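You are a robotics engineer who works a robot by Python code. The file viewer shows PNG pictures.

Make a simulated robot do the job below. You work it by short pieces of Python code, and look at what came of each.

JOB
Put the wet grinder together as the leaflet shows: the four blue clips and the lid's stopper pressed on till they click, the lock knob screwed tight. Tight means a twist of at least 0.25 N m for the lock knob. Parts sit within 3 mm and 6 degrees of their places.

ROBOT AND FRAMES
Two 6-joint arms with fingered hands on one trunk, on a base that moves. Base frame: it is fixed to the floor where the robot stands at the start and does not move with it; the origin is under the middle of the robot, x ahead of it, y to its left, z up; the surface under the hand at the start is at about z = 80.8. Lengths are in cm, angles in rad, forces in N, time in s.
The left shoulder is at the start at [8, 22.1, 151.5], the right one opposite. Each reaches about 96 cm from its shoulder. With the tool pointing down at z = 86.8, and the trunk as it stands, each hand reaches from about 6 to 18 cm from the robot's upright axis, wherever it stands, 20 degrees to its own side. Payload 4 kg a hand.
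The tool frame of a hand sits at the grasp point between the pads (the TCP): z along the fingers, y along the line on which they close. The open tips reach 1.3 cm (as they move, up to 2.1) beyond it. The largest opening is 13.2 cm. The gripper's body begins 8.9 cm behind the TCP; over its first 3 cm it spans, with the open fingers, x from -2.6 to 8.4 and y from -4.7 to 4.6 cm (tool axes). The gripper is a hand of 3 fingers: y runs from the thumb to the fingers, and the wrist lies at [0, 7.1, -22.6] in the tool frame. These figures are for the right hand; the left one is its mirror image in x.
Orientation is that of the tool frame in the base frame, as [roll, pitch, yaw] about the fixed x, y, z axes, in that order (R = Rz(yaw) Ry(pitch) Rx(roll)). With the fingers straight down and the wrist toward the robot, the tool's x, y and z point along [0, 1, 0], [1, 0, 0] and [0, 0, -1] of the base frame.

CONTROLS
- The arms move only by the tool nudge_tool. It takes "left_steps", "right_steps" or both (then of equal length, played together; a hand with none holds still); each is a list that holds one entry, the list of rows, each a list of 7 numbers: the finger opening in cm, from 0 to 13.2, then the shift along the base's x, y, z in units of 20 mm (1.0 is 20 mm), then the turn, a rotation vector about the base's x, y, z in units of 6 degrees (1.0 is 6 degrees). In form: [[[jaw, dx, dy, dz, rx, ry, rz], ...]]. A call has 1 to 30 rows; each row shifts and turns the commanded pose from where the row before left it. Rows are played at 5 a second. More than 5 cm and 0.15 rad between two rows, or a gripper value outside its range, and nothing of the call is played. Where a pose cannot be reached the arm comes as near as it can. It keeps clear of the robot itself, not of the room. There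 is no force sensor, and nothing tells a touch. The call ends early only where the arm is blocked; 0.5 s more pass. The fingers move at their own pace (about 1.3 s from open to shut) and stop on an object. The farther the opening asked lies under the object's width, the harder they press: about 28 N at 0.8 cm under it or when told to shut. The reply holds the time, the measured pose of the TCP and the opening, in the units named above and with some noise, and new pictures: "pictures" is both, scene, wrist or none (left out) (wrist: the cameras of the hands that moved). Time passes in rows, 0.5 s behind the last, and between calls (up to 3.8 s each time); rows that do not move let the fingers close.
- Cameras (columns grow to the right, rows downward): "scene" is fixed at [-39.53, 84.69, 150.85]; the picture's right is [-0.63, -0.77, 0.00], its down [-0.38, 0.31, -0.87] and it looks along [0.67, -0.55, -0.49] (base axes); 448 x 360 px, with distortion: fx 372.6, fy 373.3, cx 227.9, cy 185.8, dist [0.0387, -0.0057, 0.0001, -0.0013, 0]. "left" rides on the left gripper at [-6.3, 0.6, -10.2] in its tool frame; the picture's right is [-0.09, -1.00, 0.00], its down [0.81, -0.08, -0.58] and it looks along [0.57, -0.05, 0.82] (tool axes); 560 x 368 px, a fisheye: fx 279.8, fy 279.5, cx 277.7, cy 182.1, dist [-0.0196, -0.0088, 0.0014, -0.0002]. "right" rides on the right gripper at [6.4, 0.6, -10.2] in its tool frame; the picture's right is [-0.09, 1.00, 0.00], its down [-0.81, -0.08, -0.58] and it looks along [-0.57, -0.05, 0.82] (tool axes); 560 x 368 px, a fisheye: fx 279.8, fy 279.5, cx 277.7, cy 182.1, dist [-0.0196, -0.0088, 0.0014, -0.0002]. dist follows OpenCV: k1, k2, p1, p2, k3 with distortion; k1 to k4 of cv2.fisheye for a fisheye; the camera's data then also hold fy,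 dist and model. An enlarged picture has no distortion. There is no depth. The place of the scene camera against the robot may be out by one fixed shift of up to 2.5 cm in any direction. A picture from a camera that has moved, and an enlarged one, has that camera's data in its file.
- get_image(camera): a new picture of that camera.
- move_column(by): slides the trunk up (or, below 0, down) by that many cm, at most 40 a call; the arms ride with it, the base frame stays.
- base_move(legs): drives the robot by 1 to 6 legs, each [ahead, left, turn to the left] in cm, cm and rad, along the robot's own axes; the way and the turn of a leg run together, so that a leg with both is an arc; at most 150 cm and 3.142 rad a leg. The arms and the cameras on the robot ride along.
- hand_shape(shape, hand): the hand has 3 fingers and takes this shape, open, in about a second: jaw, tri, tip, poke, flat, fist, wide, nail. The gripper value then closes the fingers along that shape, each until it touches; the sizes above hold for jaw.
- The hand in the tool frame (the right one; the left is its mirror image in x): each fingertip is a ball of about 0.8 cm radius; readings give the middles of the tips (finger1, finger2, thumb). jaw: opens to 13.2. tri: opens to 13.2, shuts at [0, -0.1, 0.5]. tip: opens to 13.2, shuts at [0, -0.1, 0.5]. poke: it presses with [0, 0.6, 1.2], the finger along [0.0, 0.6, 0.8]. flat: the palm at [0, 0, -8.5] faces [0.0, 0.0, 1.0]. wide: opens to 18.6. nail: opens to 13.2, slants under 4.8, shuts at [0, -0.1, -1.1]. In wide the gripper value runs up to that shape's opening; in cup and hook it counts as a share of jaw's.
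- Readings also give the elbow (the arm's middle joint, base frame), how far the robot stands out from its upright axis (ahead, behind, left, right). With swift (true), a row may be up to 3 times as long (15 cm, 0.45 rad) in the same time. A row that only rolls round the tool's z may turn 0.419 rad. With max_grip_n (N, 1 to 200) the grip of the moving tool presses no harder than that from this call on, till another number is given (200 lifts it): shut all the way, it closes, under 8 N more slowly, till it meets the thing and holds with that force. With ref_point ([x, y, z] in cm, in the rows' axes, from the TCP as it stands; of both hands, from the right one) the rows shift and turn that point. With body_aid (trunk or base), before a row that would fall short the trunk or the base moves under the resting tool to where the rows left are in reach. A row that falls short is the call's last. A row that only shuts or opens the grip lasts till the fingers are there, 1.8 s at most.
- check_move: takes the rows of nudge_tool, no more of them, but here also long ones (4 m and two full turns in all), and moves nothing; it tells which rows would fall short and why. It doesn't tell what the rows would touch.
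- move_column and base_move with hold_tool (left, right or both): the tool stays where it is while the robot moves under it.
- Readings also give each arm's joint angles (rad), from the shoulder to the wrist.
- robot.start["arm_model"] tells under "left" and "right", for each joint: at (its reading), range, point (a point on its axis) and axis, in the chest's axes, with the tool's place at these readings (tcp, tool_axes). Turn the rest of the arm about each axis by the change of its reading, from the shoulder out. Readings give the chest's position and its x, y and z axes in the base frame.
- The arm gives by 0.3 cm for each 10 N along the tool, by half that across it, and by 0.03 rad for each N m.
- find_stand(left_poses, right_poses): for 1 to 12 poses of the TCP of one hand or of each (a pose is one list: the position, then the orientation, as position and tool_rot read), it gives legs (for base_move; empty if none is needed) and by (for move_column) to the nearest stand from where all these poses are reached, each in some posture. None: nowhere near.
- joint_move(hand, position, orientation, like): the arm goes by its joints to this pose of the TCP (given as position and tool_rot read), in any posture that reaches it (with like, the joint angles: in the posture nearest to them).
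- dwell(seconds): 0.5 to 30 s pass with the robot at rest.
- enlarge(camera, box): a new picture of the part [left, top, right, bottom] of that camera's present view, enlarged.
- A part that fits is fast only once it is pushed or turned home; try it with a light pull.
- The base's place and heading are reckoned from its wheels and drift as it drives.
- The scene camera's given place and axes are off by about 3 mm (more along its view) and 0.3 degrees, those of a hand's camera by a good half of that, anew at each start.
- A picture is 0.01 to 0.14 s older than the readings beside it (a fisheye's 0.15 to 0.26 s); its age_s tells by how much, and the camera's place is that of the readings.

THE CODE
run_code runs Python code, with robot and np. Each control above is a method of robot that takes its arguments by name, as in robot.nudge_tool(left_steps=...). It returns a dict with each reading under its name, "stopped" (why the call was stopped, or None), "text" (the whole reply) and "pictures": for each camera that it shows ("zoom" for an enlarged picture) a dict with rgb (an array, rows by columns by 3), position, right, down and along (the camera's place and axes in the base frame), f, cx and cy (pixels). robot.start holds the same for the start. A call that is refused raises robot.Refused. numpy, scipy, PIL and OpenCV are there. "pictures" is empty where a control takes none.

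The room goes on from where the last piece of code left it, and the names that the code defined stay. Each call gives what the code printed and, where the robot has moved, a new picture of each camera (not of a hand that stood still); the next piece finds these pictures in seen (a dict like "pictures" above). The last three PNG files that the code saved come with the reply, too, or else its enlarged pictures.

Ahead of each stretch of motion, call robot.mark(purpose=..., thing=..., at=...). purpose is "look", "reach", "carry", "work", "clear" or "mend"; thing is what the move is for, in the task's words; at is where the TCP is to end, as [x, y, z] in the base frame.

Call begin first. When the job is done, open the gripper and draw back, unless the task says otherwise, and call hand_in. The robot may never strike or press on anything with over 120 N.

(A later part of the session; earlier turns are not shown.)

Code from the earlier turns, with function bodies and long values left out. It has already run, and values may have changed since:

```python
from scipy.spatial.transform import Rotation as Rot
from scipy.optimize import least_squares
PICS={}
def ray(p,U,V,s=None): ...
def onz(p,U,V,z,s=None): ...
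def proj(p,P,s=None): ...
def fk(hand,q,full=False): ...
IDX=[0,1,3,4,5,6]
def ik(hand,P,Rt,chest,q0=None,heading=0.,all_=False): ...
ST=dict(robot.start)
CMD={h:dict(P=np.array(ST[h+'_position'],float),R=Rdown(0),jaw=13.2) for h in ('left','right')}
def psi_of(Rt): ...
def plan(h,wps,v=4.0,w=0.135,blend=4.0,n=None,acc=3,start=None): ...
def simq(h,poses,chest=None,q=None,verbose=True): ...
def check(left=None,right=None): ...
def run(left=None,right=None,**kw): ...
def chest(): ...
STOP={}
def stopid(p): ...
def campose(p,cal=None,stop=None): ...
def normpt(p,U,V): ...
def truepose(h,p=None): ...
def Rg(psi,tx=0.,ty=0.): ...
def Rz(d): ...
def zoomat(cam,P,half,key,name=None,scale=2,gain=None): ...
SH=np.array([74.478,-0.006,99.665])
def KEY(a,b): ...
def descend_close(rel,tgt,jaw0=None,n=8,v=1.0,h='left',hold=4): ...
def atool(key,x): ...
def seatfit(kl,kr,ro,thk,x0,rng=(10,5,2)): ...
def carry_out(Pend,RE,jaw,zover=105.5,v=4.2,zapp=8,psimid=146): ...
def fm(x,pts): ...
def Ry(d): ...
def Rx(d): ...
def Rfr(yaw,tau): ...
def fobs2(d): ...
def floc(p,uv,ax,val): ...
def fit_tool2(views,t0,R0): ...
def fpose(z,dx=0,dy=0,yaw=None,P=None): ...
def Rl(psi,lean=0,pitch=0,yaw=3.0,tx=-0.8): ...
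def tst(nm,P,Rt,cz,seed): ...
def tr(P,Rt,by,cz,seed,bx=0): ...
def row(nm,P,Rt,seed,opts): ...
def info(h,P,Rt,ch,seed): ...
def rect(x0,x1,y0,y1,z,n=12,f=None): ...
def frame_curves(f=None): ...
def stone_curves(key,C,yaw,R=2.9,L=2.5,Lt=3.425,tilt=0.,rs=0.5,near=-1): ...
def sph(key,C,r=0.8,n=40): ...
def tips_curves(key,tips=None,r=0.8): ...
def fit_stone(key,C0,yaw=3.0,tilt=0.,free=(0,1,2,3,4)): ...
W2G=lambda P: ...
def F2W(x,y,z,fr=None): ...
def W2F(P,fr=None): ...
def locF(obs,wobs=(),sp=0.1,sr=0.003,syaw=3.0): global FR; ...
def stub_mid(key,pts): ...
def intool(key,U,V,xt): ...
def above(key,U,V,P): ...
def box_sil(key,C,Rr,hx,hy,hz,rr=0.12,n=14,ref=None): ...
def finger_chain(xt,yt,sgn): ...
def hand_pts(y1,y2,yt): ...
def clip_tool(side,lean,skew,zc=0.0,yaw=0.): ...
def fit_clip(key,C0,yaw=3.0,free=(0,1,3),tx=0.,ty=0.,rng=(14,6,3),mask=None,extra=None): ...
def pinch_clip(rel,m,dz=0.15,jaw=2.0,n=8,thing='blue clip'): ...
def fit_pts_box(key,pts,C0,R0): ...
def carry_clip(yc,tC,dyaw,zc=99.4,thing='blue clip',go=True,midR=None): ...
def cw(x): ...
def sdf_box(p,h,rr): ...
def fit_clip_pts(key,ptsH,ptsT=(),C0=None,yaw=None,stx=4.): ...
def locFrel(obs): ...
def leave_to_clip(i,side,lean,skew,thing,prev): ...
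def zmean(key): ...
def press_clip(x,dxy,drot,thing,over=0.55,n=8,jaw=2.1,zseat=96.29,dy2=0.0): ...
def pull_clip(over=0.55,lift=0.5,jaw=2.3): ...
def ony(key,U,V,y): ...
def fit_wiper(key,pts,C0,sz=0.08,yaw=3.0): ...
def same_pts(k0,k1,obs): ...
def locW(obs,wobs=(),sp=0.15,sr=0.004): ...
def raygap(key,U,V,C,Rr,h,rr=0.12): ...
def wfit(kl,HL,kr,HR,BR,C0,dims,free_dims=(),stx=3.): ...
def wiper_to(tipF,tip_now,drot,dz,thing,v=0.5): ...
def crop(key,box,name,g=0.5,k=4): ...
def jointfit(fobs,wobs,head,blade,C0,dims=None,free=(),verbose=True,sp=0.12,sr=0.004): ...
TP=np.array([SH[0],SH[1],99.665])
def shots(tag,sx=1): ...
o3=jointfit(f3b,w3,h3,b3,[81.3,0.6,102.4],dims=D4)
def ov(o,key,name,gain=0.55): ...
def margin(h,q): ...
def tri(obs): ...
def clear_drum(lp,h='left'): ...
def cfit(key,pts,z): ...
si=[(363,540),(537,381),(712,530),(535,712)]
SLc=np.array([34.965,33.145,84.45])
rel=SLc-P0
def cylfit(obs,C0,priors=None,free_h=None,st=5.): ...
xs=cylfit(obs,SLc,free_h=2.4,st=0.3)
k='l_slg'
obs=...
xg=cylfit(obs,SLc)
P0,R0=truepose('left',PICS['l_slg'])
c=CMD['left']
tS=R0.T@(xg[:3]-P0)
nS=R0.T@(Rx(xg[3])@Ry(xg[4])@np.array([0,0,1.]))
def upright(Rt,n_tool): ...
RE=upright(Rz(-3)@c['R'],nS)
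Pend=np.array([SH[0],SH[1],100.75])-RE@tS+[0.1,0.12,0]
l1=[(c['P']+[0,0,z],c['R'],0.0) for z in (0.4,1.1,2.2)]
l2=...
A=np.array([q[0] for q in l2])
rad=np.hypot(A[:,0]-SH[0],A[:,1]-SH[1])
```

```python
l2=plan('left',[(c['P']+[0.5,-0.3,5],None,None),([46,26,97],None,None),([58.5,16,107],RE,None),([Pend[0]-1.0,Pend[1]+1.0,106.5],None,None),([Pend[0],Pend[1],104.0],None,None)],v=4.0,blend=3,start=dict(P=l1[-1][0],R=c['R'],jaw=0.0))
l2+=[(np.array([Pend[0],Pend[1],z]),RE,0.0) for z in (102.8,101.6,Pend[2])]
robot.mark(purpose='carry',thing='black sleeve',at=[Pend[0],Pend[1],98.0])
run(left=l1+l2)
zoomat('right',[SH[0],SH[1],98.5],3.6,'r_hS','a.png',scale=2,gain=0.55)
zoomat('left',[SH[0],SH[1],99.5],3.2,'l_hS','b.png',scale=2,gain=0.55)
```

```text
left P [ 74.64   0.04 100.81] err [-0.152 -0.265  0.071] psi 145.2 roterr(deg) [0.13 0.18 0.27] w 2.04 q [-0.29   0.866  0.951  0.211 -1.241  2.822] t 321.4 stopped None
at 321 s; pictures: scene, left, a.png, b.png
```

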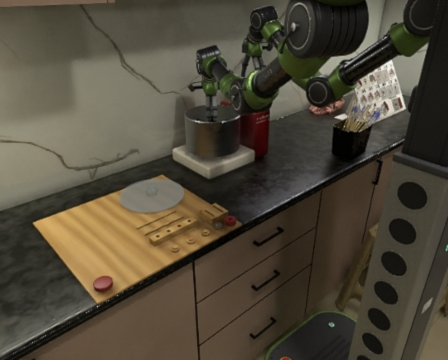

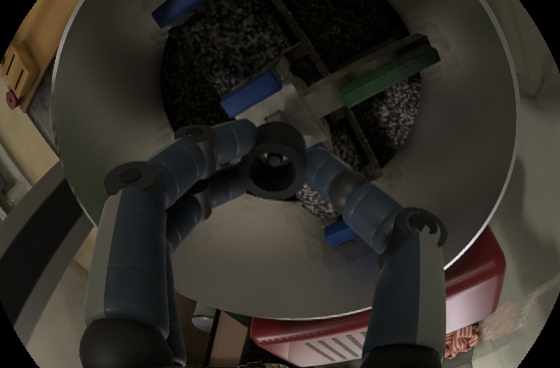

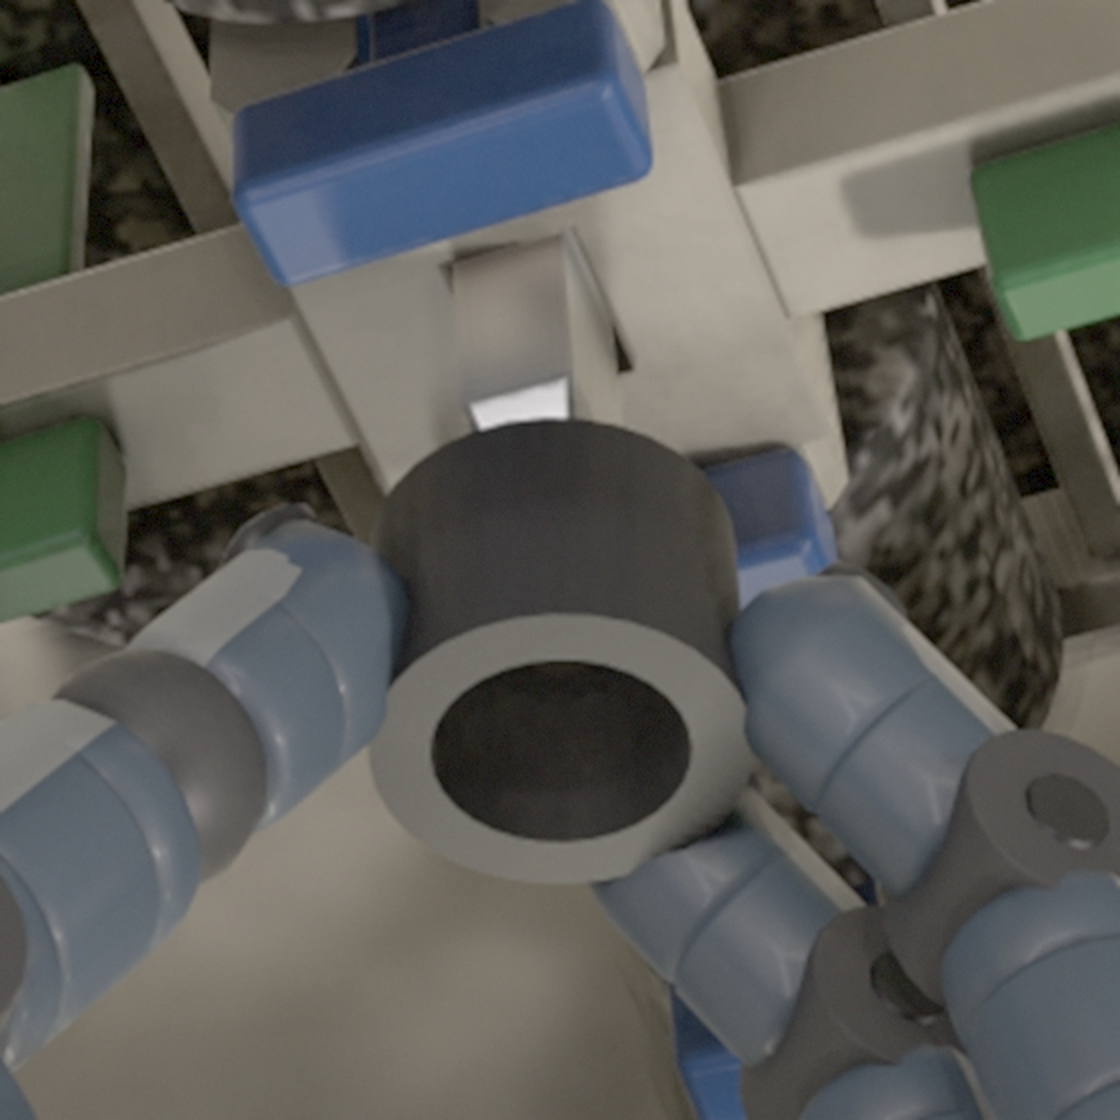

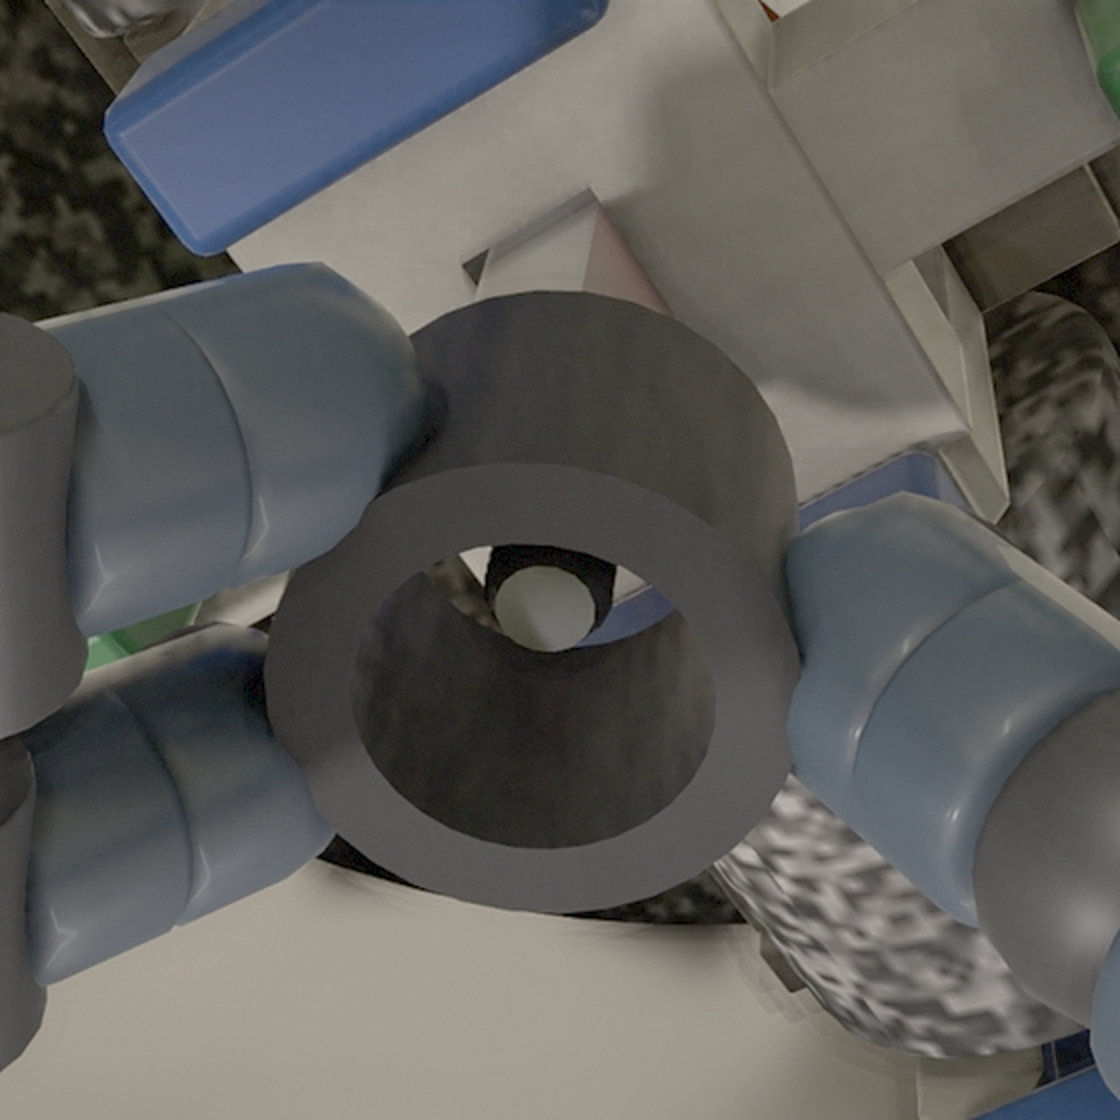

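```python
STOP[stopid(PICS['r_hA3i'])]=o3[0][6:12]
KP=[onz(PICS['r_hA3i'],958,490,97.35),onz(PICS['r_hA3i'],1057,467,97.35)]; print(KP, proj(PICS['r_hA3i'],TP))
def roundfit(wobs,fobs,robs,C0,sp=0.12,sr=0.004,st=5.,extra0=(),verbose=True):
    """robs: (key,U,V,radius,depth) ; radius/depth may be 'a','b','c' free extras"""
    cams=['left','right']
    def cam(k,x):
        p=PICS[k]; i=cams.index(p['cam']); return p,campose(p,None,x[6*i:6*i+6])
    def f(x):
        o0=SH*[1,1,0]+[x[12],x[13],95.55+x[14]]; Rf=Rz(x[15]); r=[]
        ex=dict(zip('abc',x[21:]))
        for k,P,U,V in [(k,o0+Rf@np.array(g,float),U,V) for k,g,U,V in fobs]+list(wobs):
            p,(o,A)=cam(k,x); c=A@(np.array(P)-o); r+=list((c[:2]/c[2]-normpt(p,U,V))*c[2]/0.015)
        n=Rx(x[19])@Ry(x[20])@np.array([0,0,1.])
        for k,U,V,rad,dep in robs:
            rad=ex.get(rad,rad); dep=ex.get(dep,dep)
            p,(o,A)=cam(k,x); d=A.T@np.r_[normpt(p,U,V),1]; c=x[16:19]-n*dep; t=(c-o)@n/(d@n); r.append((np.linalg.norm(o+t*d-c)-rad)/0.012)
        return np.r_[r,x[:6]/[sp,sp,sp,sr,sr,sr],x[6:12]/[sp,sp,sp,sr,sr,sr],x[12:15]/0.1,(x[15]-4)/2,x[19:21]/st]
    x0=np.r_[np.zeros(15),4,C0,0,0,extra0]
    s=least_squares(f,x0,x_scale=[.1,.1,.1,.003,.003,.003]*2+[.1,.1,.1,1,.1,.1,.1,1,1]+[.1]*len(extra0)); x=s.x
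    sd=np.sqrt(np.diag(np.linalg.pinv(s.jac.T@s.jac))); m=2*(len(fobs)+len(wobs))
    if verbose:
        print('res pts',(s.fun[:m]*0.015).round(2)); print('res rings',(s.fun[m:m+len(robs)]*0.012).round(2))
        print('cams',x[:3].round(2),np.degrees(x[3:6]).round(2),x[6:9].round(2),np.degrees(x[9:12]).round(2),'frame',x[12:16].round(2))
        print('top centre - shaft',(x[16:19]-SH*[1,1,0]).round(3),'tilt',x[19:21].round(2),'extra',x[21:].round(3),'sd',sd[16:].round(3))
    for k in set(o[0] for o in robs):
        i=cams.index(PICS[k]['cam']); STOP[stopid(PICS[k])]=x[6*i:6*i+6]
    return x
k='l_hS'
ro=[(k,U,V,1.5,0) for U,V in [(265,680),(520,463),(800,680),(550,912),(710,526),(420,887),(715,862),(292,573)]]+[(k,U,V,1.01,0) for U,V in [(351,690),(520,544),(716,700),(545,849)]]+[(k,U,V,1.5,'a') for U,V in [(410,335),(480,300),(555,290),(630,301),(710,340),(765,400)]]
k='r_hS'
ro+=[(k,U,V,1.5,0) for U,V in [(370,750),(562,613),(555,883),(440,648),(690,651),(430,846)]]+[(k,U,V,1.01,0) for U,V in [(432,750),(562,660),(691,750),(560,840)]]+[(k,U,V,1.5,'a') for U,V in [(400,480),(470,435),(560,419),(640,434),(710,478)]]
wo=[('l_hS',TP,544,608),('r_hS',KP[0],470,403),('r_hS',KP[1],567,378)]
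fo=[('r_hS',(2.03,0.8,0),358,447),('r_hS',(-2.03,0.8,0),789,317),('r_hS',(-2.03,-0.8,0),737,186),('l_hS',(2.03,0.8,0),772,93),('l_hS',(2.03,-0.8,0),882,275)]
xS=roundfit(wo,fo,ro,[74.5,0,100.8],extra0=[2.3])
n=Rx(xS[19])@Ry(xS[20])@np.array([0,0,1.]); print('bottom',xS[16:19]-n*xS[21]-SH*[1,1,0])
```

```text
[array([74.954, -0.721, 97.35 ]), array([74.094, -0.723, 97.35 ])] [1049.645  735.293]
res pts [ 0.02 -0.03  0.01  0.01 -0.02  0.01 -0.01 -0.01  0.01  0.01  0.    0.   -0.01 -0.01  0.01  0.01]
res rings [-0.01 -0.01 -0.01 -0.01 -0.    0.   -0.    0.01  0.    0.    0.01  0.01 -0.    0.    0.    0.    0.01  0.   -0.    0.02  0.   -0.02 -0.03 -0.01  0.    0.
 -0.   -0.01  0.01 -0.01 -0.01 -0.01  0.02]
cams [ 0.07  0.02 -0.11] [-0.11 -0.03  0.02] [ 0.03 -0.06  0.03] [ 0.03  0.14 -0.1 ] frame [-0.05  0.03  0.09  4.27]
top centre - shaft [  0.065   0.03  100.762] tilt [0.2 1.4] extra [2.2] sd [0.012 0.013 0.017 0.214 0.256 0.012]
bottom [ 0.012  0.038 98.562]
at 321 s; pictures: none, as the robot has not moved
```

```python
c=CMD['left']; dR=Ry(-1.2); arm_=np.array([-0.1,-0.1,-2.25])
P1=c['P']+[-0.01,-0.04,0]+arm_-dR@arm_
lp=[(P1+[0,0,z],dR@c['R'],0.0) for z in (-0.2,-0.55,-0.9,-1.25,-1.7,-2.2,-2.58)]
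run(left=lp)
zoomat('right',[SH[0],SH[1],97.5],3.6,'r_sS','a.png',scale=2,gain=0.55)
zoomat('left',[SH[0],SH[1],97.5],3.2,'l_sS','b.png',scale=2,gain=0.55)
```

```text
left P [74.55 -0.   98.4 ] err [-0.185 -0.265  0.24 ] psi 145.2 roterr(deg) [ 0.18 -0.05  0.23] w 2.07 q [-0.293  0.833  0.937  0.204 -1.175  2.81 ] t 323.2 stopped None
at 323 s; pictures: scene, left, a.png, b.png
```

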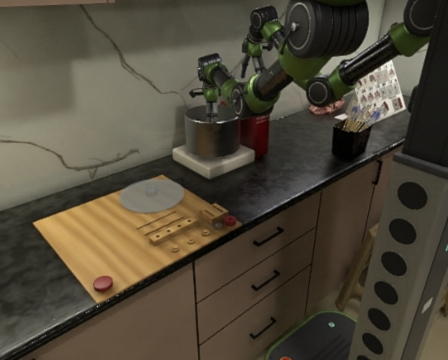

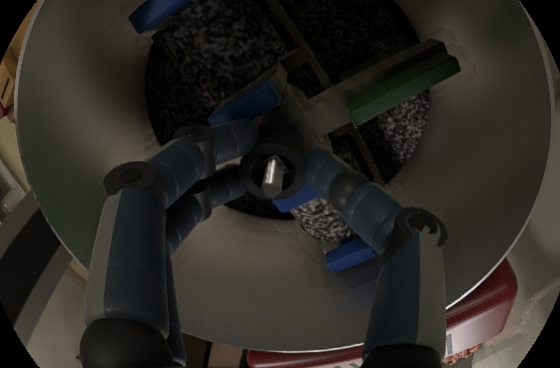

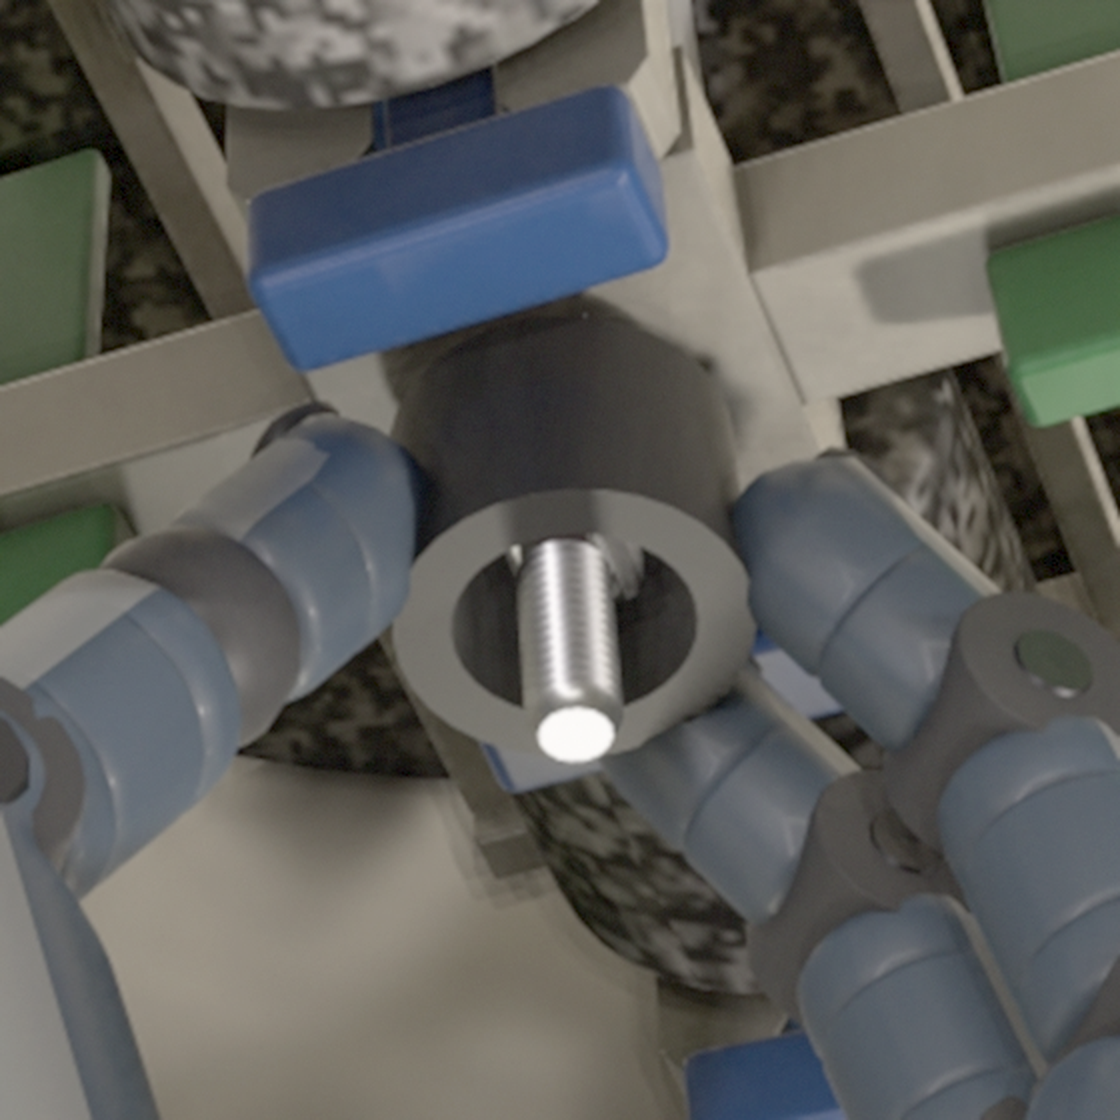

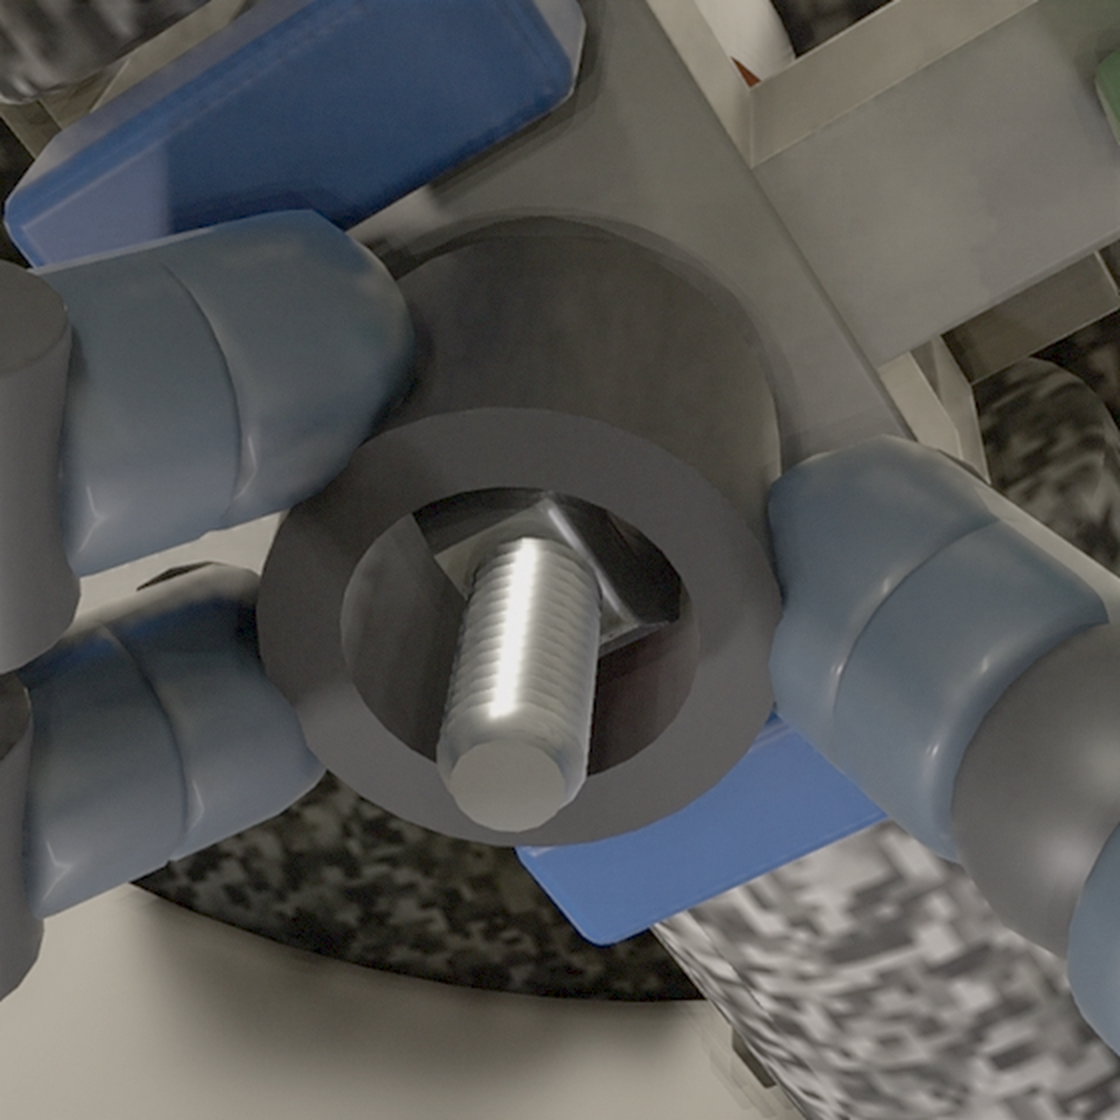

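```python
ch=chest()
def armpts(h,P,Rt,seed):
    q,e=ik(h,np.array(P,float),Rt,ch,q0=np.array(seed,float)); p,r,pts=fk(h,q,True); pts=pts+ch
    return q,e,np.array([pts[1],pts[3],pts[5],pts[6],p+ch+r@[0,0,-9],p+ch])
def segd(A,B):
    t=np.linspace(0,1,12)[:,None]
    a=np.vstack([A[i]*(1-t)+A[i+1]*t for i in range(len(A)-1)]); b=np.vstack([B[i]*(1-t)+B[i+1]*t for i in range(len(B)-1)])
    D=np.linalg.norm(a[:,None]-b[None],axis=2); i,j=np.unravel_index(D.argmin(),D.shape); return D.min(),a[i].round(0),b[j].round(0)
seedR=np.array(ST['right_joint angles']); qL=np.array(ST['left_joint angles'])
for z in (83.6,87.5,92):
    q,e,PR=armpts('right',[34.1,24.2,z],Rg(127),[0.5,0.0,0,1.9,0.,-1.6,-2.]); print('R',z,q[IDX],round(e,2),margin('right',q).round(2)); 
q,e,PR=armpts('right',[34.1,24.2,88],Rg(127),q); print(PR.round(0))
for P,ps in (([74.5,0,107],140),([74,15,112],130),([70,25,110],130),([65,35,108],130),([60,45,105],130),([55,55,105],130),([50,62,100],130),([70,40,110],130)):
    q,e,PL=armpts('left',P,Rg(ps),qL); print(P,round(e,2),PL[1].round(0),PL[2].round(0),segd(PL,PR))
```

```text
R 83.6 [-1.175  0.541  0.999 -0.619 -1.879 -1.133] 0.0 0.13
R 87.5 [-1.175  0.53   1.131 -0.646 -1.976 -1.209] 0.0 0.03
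R 92 [-1.17   0.517  1.261 -0.68  -2.007 -1.309] 1.66 0.0
[[  8. -22. 141.]
 [ 17.  -2. 111.]
 [ 30.  30. 111.]
 [ 33.  26. 105.]
 [ 34.  24.  97.]
 [ 34.  24.  88.]]
[74.5, 0, 107] 0.0 [ 37.  13. 119.] [ 69.   5. 130.] (np.float64(14.875174447983232), array([ 32.,  15., 123.]), array([ 25.,  18., 111.]))
[74, 15, 112] 0.0 [ 39.  21. 119.] [ 69.  20. 135.] (np.float64(13.918049462291268), array([ 36.,  21., 121.]), array([ 27.,  24., 111.]))
[70, 25, 110] 0.0 [ 36.  26. 116.] [ 65.  30. 133.] (np.float64(8.84535444078301), array([ 36.,  26., 116.]), array([ 30.,  30., 111.]))
[65, 35, 108] 0.0 [ 32.  30. 114.] [ 60.  40. 131.] (np.float64(3.9400633062661687), array([ 32.,  30., 114.]), array([ 30.,  30., 111.]))
[60, 45, 105] 0.0 [ 29.  34. 113.] [ 55.  50. 128.] (np.float64(5.0623868331767605), array([ 29.,  34., 113.]), array([ 30.,  30., 111.]))
[55, 55, 105] 0.0 [ 27.  39. 114.] [ 50.  60. 128.] (np.float64(10.250523587943702), array([ 27.,  39., 114.]), array([ 30.,  30., 111.]))
[50, 62, 100] 0.0 [ 24.  42. 114.] [ 45.  67. 123.] (np.float64(13.445969638661861), array([ 24.,  42., 114.]), array([ 30.,  30., 111.]))
[70, 40, 110] 0.0 [ 36.  33. 119.] [ 65.  45. 133.] (np.float64(11.197818624187045), array([ 36.,  33., 119.]), array([ 30.,  30., 111.]))
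at 323 s; pictures: none, as the robot has not moved
```

```python
c=CMD['left']; KN=np.array([34.08,24.2,83.55]); RK=Rg(122,-0.8)
HK=KN+[0,0,3.2]-RK@np.array([0,-0.1,0])+[0.12,0.1,0]
l1=[(c['P']+[0,0,0.1],c['R'],3.2),(c['P']+[0,0,0.15],c['R'],3.2),(c['P']+[0,0,0.4],c['R'],3.2)]
st=dict(P=l1[-1][0],R=c['R'],jaw=3.2)
l2=plan('left',[(c['P']+[-0.1,0,6.8],None,None),([67,5.5,106.5],Rg(142),3.6),([58,12,105.5],Rg(138),4.4),([38,22.5,91.5],Rg(124,-0.8),None),(HK,RK,None)],v=4.0,blend=3,start=st)
simq('left',l1+l2); print(clear_drum(l1+l2)); print(np.array([q[0] for q in l2]).round(1)); check(left=l1+l2)
```

```text
left rows 20 max ik err 0.00 at 5 
 min [-0.282 -0.371  0.886  0.214 -1.71   1.883] 
 max [ 0.355  0.866  2.234  0.67  -1.149  2.819] 
 end [ 0.355 -0.371  2.184  0.67  -1.636  1.883]
[3.9 3.9 3.9 4.3 5.7 5.5 3.5 3.1 2.9 3.8 6.1 8.3 9.  9.  9.  9.  9.  9.  9.  9. ]
[[ 74.7   0.3  99.9]
 [ 74.6   0.3 102.5]
 [ 73.2   1.2 105.1]
 [ 70.1   3.4 105.9]
 [ 66.9   5.6 106.3]
 [ 63.6   7.9 106.1]
 [ 60.4  10.3 105.8]
 [ 57.2  12.3 104.8]
 [ 54.2  14.  102.9]
 [ 51.2  15.6 100.8]
 [ 48.2  17.1  98.6]
 [ 45.2  18.7  96.5]
 [ 42.2  20.3  94.4]
 [ 39.2  21.9  92.3]
 [ 36.6  23.2  89.7]
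 [ 34.9  24.   87.7]
 [ 34.1  24.4  86.8]]
every row is in reach
left fingertips at the last pose, as now bent (base frame): [[34.1, 26.3, 86.2], [31.9, 25.2, 86.2], [35.0, 22.6, 86.3]]
at 323 s; pictures: scene
```

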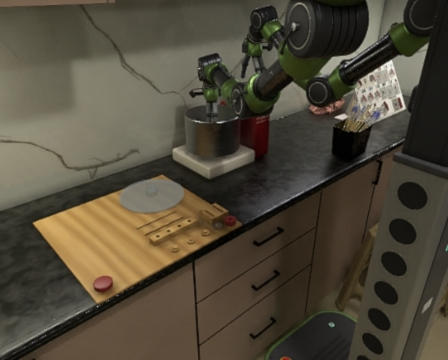

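```python
robot.mark(purpose='clear',thing='black sleeve',at=[74.6,0.3,104.5])
run(left=l1)
zoomat('right',[SH[0],SH[1],97.5],3.6,'r_sS2','a.png',scale=2,gain=0.55)
zoomat('left',[SH[0],SH[1],97.5],3.2,'l_sS2','b.png',scale=2,gain=0.55)
```

```text
left P [74.55  0.18 98.5 ] err [-0.185 -0.085 -0.06 ] psi 145.2 roterr(deg) [ 0.1  -0.07  0.23] w 3.06 q [-0.291  0.831  0.946  0.206 -1.18   2.81 ] t 324.4 stopped None
at 324 s; pictures: scene, left, a.png, b.png
```

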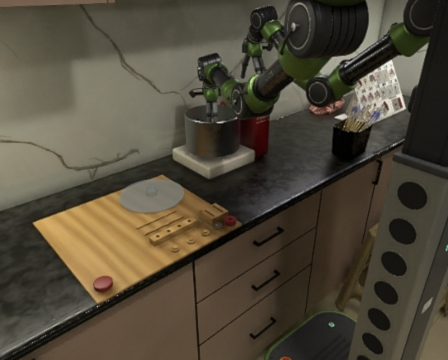

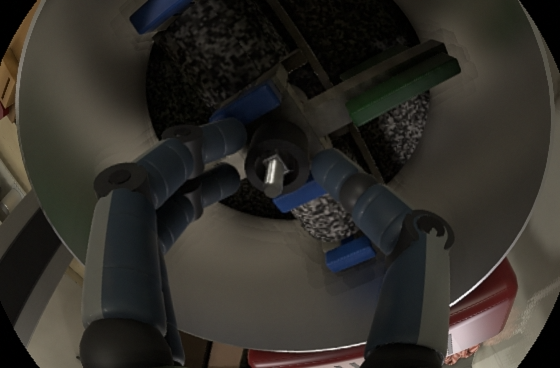

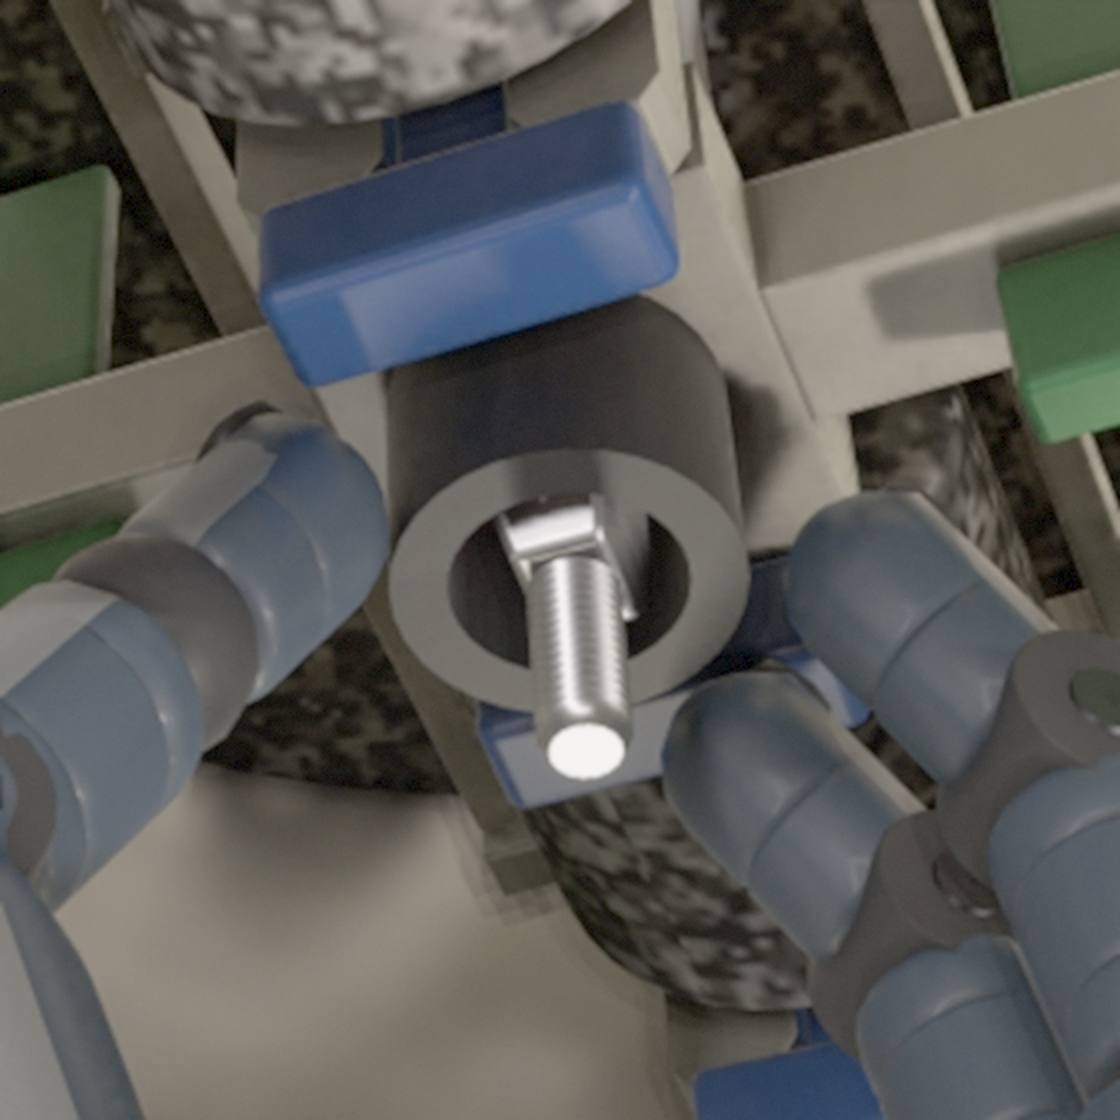

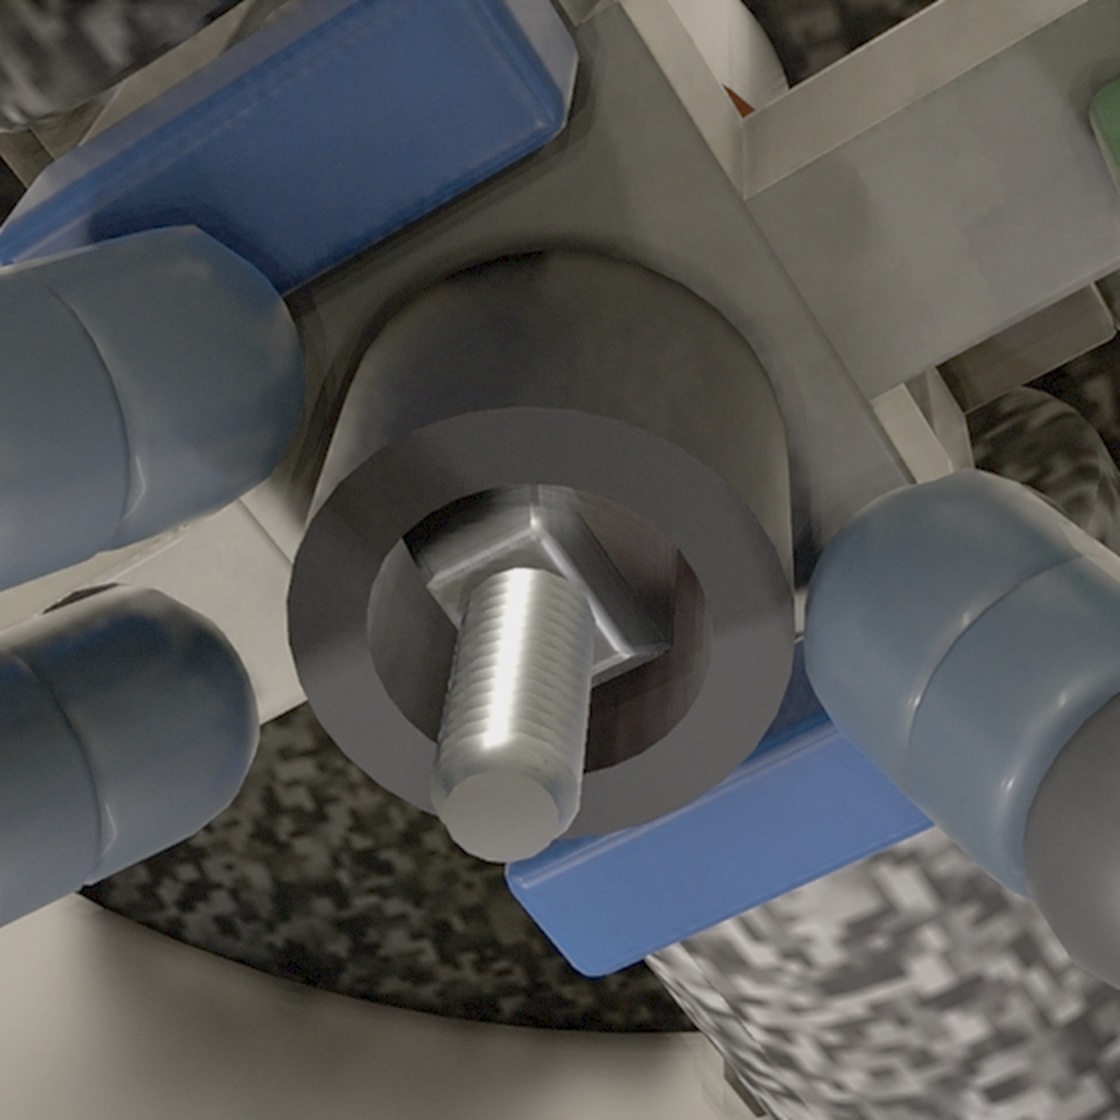

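```python
k='l_sS2'
ro=[(k,U,V,1.5,0) for U,V in [(287,615),(535,406),(794,620),(700,458),(370,458),(700,797),(370,780)]]+[(k,U,V,1.01,0) for U,V in [(368,625),(535,483),(710,630)]]
k='r_sS2'
ro+=[(k,U,V,1.5,0) for U,V in [(390,580),(565,449),(750,580),(450,483),(690,482),(450,678)]]+[(k,U,V,1.01,0) for U,V in [(449,578),(690,578)]]
xS2=roundfit([('l_sS2',TP,502,815),('r_sS2',TP,586,751)],[('r_sS2',(-2.03,0.8,0),814,417),('r_sS2',(-2.03,-0.8,0),762,289),('l_sS2',(2.03,0.8,0),747,199),('l_sS2',(2.03,-0.8,0),870,398)],ro,[74.5,0,97.8])
robot.mark(purpose='reach',thing='lock knob (it blocks the washer)',at=[34.1,24.3,83.6])
run(left=l2)
zoomat('left',KN,3.5,'l_kn','b.png',scale=2,gain=0.7)
zoomat('left',[37,27,83],7,'l_knw','c.png',scale=2,gain=0.7)
```

```text
res pts [ 0.01  0.02 -0.01 -0.02  0.01 -0.   -0.    0.   -0.   -0.   -0.   -0.  ]
res rings [-0.   -0.    0.    0.   -0.    0.    0.    0.01  0.01 -0.   -0.    0.    0.    0.   -0.    0.   -0.   -0.01]
cams [ 0.12 -0.02 -0.16] [ 0.05 -0.17  0.01] [ 0.04 -0.09  0.  ] [-0.08 -0.02 -0.06] frame [-0.05  0.04  0.01  3.68]
top centre - shaft [ 0.014 -0.098 97.813] tilt [-0.45  1.78] extra [] sd [0.013 0.015 0.018 0.504 0.486]
left P [33.89 24.25 86.57] err [-0.257 -0.135 -0.181] psi 122.2 roterr(deg) [0.16 0.24 0.18] w 4.26 q [ 0.342 -0.386  2.201  0.663 -1.627  1.894] t 329.0 stopped None
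at 329 s; pictures: scene, left, b.png, c.png
```

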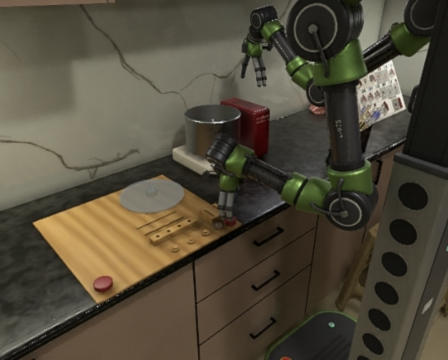

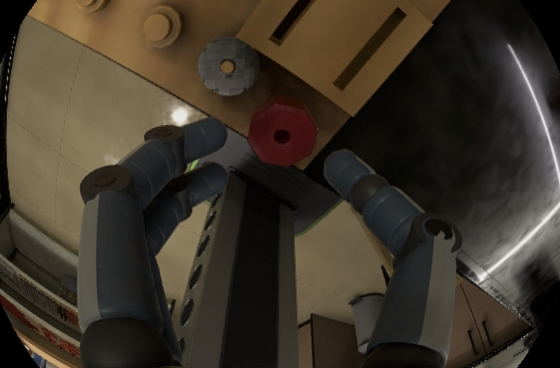

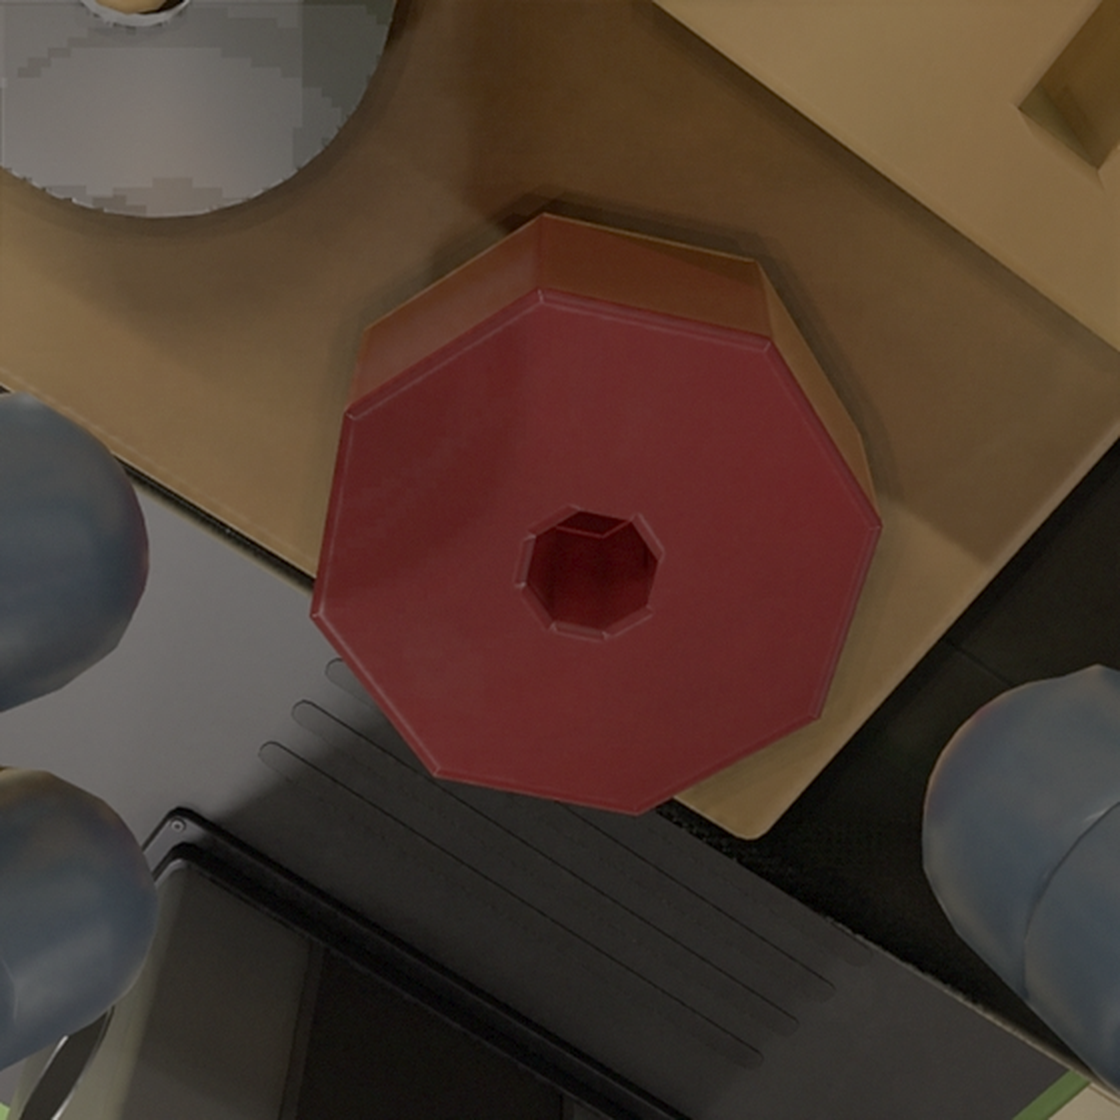

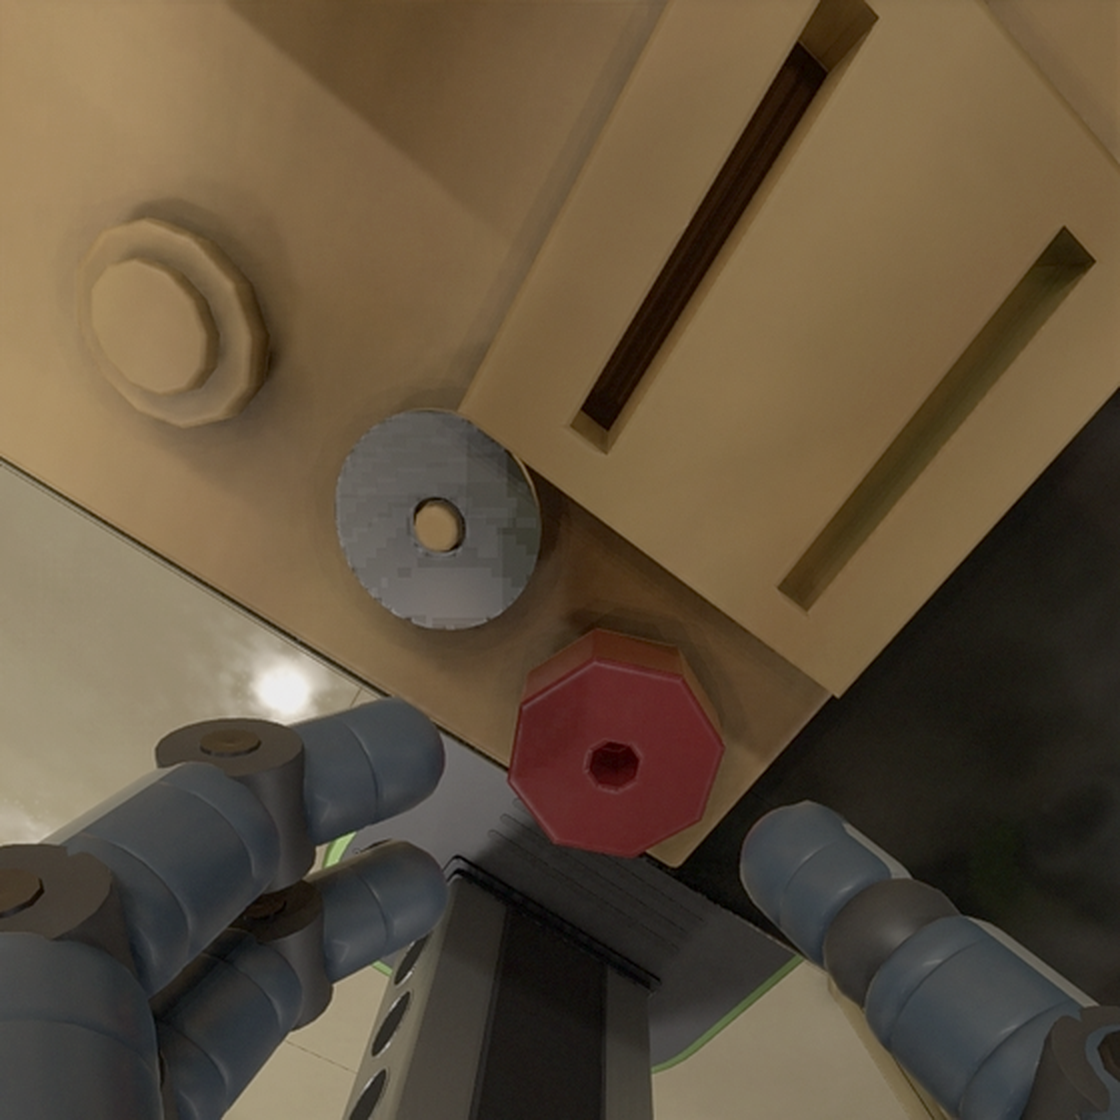

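```python
def bundle(obs,pts,x0,sp=0.1,sr=0.003):
    sids=sorted(set(stopid(PICS[o[0]]) for o in obs)); n=len(x0)
    def f(x):
        P=pts(x[:n]); r=[]
        for k,nm,U,V in obs:
            p=PICS[k]; i=sids.index(stopid(p)); o,A=campose(p,None,x[n+6*i:n+6*i+6]); c=A@(np.array(P[nm])-o); r+=list((c[:2]/c[2]-normpt(p,U,V))*c[2]/0.02)
        return np.r_[r,x[n:]/np.tile([sp,sp,sp,sr,sr,sr],len(sids))]
    s=least_squares(f,np.r_[x0,np.zeros(6*len(sids))],x_scale='jac'); sd=np.sqrt(np.diag(np.linalg.pinv(s.jac.T@s.jac)))
    for i,sid in enumerate(sids): STOP[sid]=s.x[n+6*i:n+6*i+6]; print(sid[1:],STOP[sid][:3].round(2),np.degrees(STOP[sid][3:]).round(2))
    res=s.fun[:2*len(obs)].reshape(-1,2)*0.02; print('rms',res.std().round(3),'worst',[(obs[i][:2],res[i].round(2)) for i in np.argsort(-np.abs(res).max(1))[:4]])
    print(s.x[:n].round(3)); print(sd[:n].round(3)); return s.x[:n]
def pts(x):
    P={}
    for i in range(8):
        a=np.radians(x[3]+45*i); P['t%d'%i]=x[:3]+x[4]*np.array([np.cos(a),np.sin(a),0]); P['b%d'%i]=P['t%d'%i]-[0,0,x[5]]
    P['w']=x[6:9]; B=x[9:12]; Rb=Rz(x[12])
    P['B-+']=B; P['B--']=B+Rb@[0,-x[14],0]; P['B++']=B+Rb@[x[13],0,0]; P['B+-']=B+Rb@[x[13],-x[14],0]
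    P['b-+']=np.r_[B[:2],x[15]]; P['b++']=np.r_[P['B++'][:2],x[15]]; P['c']=np.r_[x[16:18],x[15]]
    return P
obs=[('l_kn','t%d'%i,U,V) for i,(U,V) in enumerate([(772,338),(541,288),(345,412),(309,616),(436,777),(640,815),(821,717),(883,524)])]+[('l_kn','b1',544,213),('l_kn','b0',757,260),('l_kn','b2',366,329)]
obs+=[('l_slw','t%d'%i,U,V) for i,(U,V) in enumerate([(614,716),(547,672),(447,680),(386,734),(392,804),(453,842),(546,839),(613,787)])]+[('l_slw','b2',443,622),('l_slw','b1',534,615),('l_slw','b0',598,660)]
obs+=[('l_knob_b','t%d'%i,U,V) for i,(U,V) in enumerate([(590,225),(330,296),(217,511),(305,726),(537,831),(783,766),(904,566),(830,339)])]+[('l_knob_b','b0',597,116),('l_knob_b','b1',355,184),('l_knob_b','b7',820,220)]
obs+=[('l_knw','w',438,526),('l_slw','w',454,490),('l_wA','w',308,881),('l_slg','w',897,914),('l_knw','B--',837,698),('l_wB','B--',670,772),('l_wBg','B--',666,698),('l_knw','B-+',457,411),('l_wA','B-+',284,783),
('l_slw','B++',1093,241),('l_wB','B++',62,113),('l_wBg','B++',85,95),('l_wA','B++',325,226),('l_wB','B+-',742,182),('l_wBg','B+-',739,156),('l_wA','B+-',922,290),('l_slw','b-+',549,380),('l_slw','b++',998,166),('l_wBg','b++',133,73),
('l_kn','c',752,843),('l_wB','c',693,1060),('l_wBg','c',686,930),('l_wA','t2',485,1020),('l_wA','t6',767,1043),('l_wBg','t2',335,869),('l_wBg','t6',624,890)]
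xb=bundle(obs,pts,[34.1,24.2,83.5,3,1.9,1.55,35.17,28.62,82.4,36.98,29.1,83.9,3,6.4,6.7,81.43,32.2,21.0])
```

```text
(np.float64(37.55), np.float64(38.46), np.float64(98.6)) [ 0.1  -0.12  0.15] [-0.08  0.06  0.44]
(np.float64(37.85), np.float64(38.89), np.float64(94.93)) [ 0.01  0.01 -0.01] [ 0.01 -0.01  0.01]
(np.float64(39.22), np.float64(28.09), np.float64(96.89)) [-0.16  0.04 -0.04] [-0.14  0.02 -0.02]
(np.float64(42.44), np.float64(28.23), np.float64(103.88)) [0.03 0.05 0.04] [-0.09  0.02 -0.08]
(np.float64(44.73), np.float64(24.81), np.float64(103.27)) [-0.07 -0.   -0.1 ] [-0.03  0.03 -0.01]
(np.float64(45.4), np.float64(24.91), np.float64(100.11)) [ 0.08  0.03 -0.04] [-0.28  0.14 -0.31]
rms 0.021 worst [(('l_wBg', 'b++'), array([0.1, 0. ])), (('l_slw', 't5'), array([0.09, 0.01])), (('l_wBg', 'B++'), array([-0.06, -0.01])), (('l_slw', 't6'), array([ 0.02, -0.04]))]
[34.264 24.229 83.801  2.788  1.884  1.431 35.394 28.621 82.891 37.118 29.078 84.258  2.953  6.36   6.743 81.776 32.396 21.062]
[0.065 0.063 0.111 0.139 0.012 0.019 0.06  0.052 0.116 0.054 0.049 0.107 0.108 0.041 0.043 0.124 0.078 0.079]
at 329 s; pictures: none, as the robot has not moved
```

```python
def octfit(key,tv,C0,a0,R=1.9,bv=(),h=1.45,st=0.3):
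    p=PICS[key]
    def f(x):
        Rr=Rx(x[4])@Ry(x[5]); r=[]
        for (i,U,V),dep in [(t,0) for t in tv]+[(b,h) for b in bv]:
            a=np.radians(x[3]+45*i); P=x[:3]+Rr@np.array([R*np.cos(a),R*np.sin(a),-dep]); o,A=campose(p); c=A@(P-o); r+=list((c[:2]/c[2]-normpt(p,U,V))*c[2]/0.015)
        return np.r_[r,x[4:]/st]
    s=least_squares(f,np.r_[C0,a0,0,0],x_scale=[.1,.1,.1,1,1,1]); P0,R0=truepose(p['cam'],p)
    print('C',s.x.round(2),'res',(s.fun[:-2]*0.015).round(2),'rel',(s.x[:3]-P0).round(2),'tool',(R0.T@(s.x[:3]-P0)).round(2)); return s.x,s.x[:3]-P0
tv=[(i,U,V) for i,(U,V) in enumerate([(772,338),(541,288),(345,412),(309,616),(436,777),(640,815),(821,717),(883,524)])]
xk,rel=octfit('l_kn',tv,KN,3,bv=[(1,544,213),(0,757,260),(2,366,329)])
descend_close(rel,[0,-0.12,0.0],n=8,v=1.0)
zoomat('left',xk[:3],3.5,'l_kng','b.png',scale=2,gain=0.7)
```

```text
C [34.23 24.2  83.72  3.1   0.05  0.03] res [ 0.    0.   -0.01 -0.   -0.   -0.    0.01  0.   -0.01 -0.01 -0.   -0.    0.01  0.    0.01 -0.    0.    0.    0.01  0.01 -0.01  0.01] rel [ 0.31 -0.21 -2.95] tool [-0.16 -0.39  2.94]
left P [34.32 24.11 83.86] err [-0.072 -0.168  0.055] psi 122.2 roterr(deg) [0.13 0.29 0.18] w 3.05 q [ 0.33  -0.384  2.117  0.66  -1.553  1.852] t 331.9 stopped None
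[[-1.2, 2.38, 0.49], [1.2, 2.31, 0.5], [-0.09, -2.25, 0.43]]
at 332 s; pictures: scene, left, b.png
```

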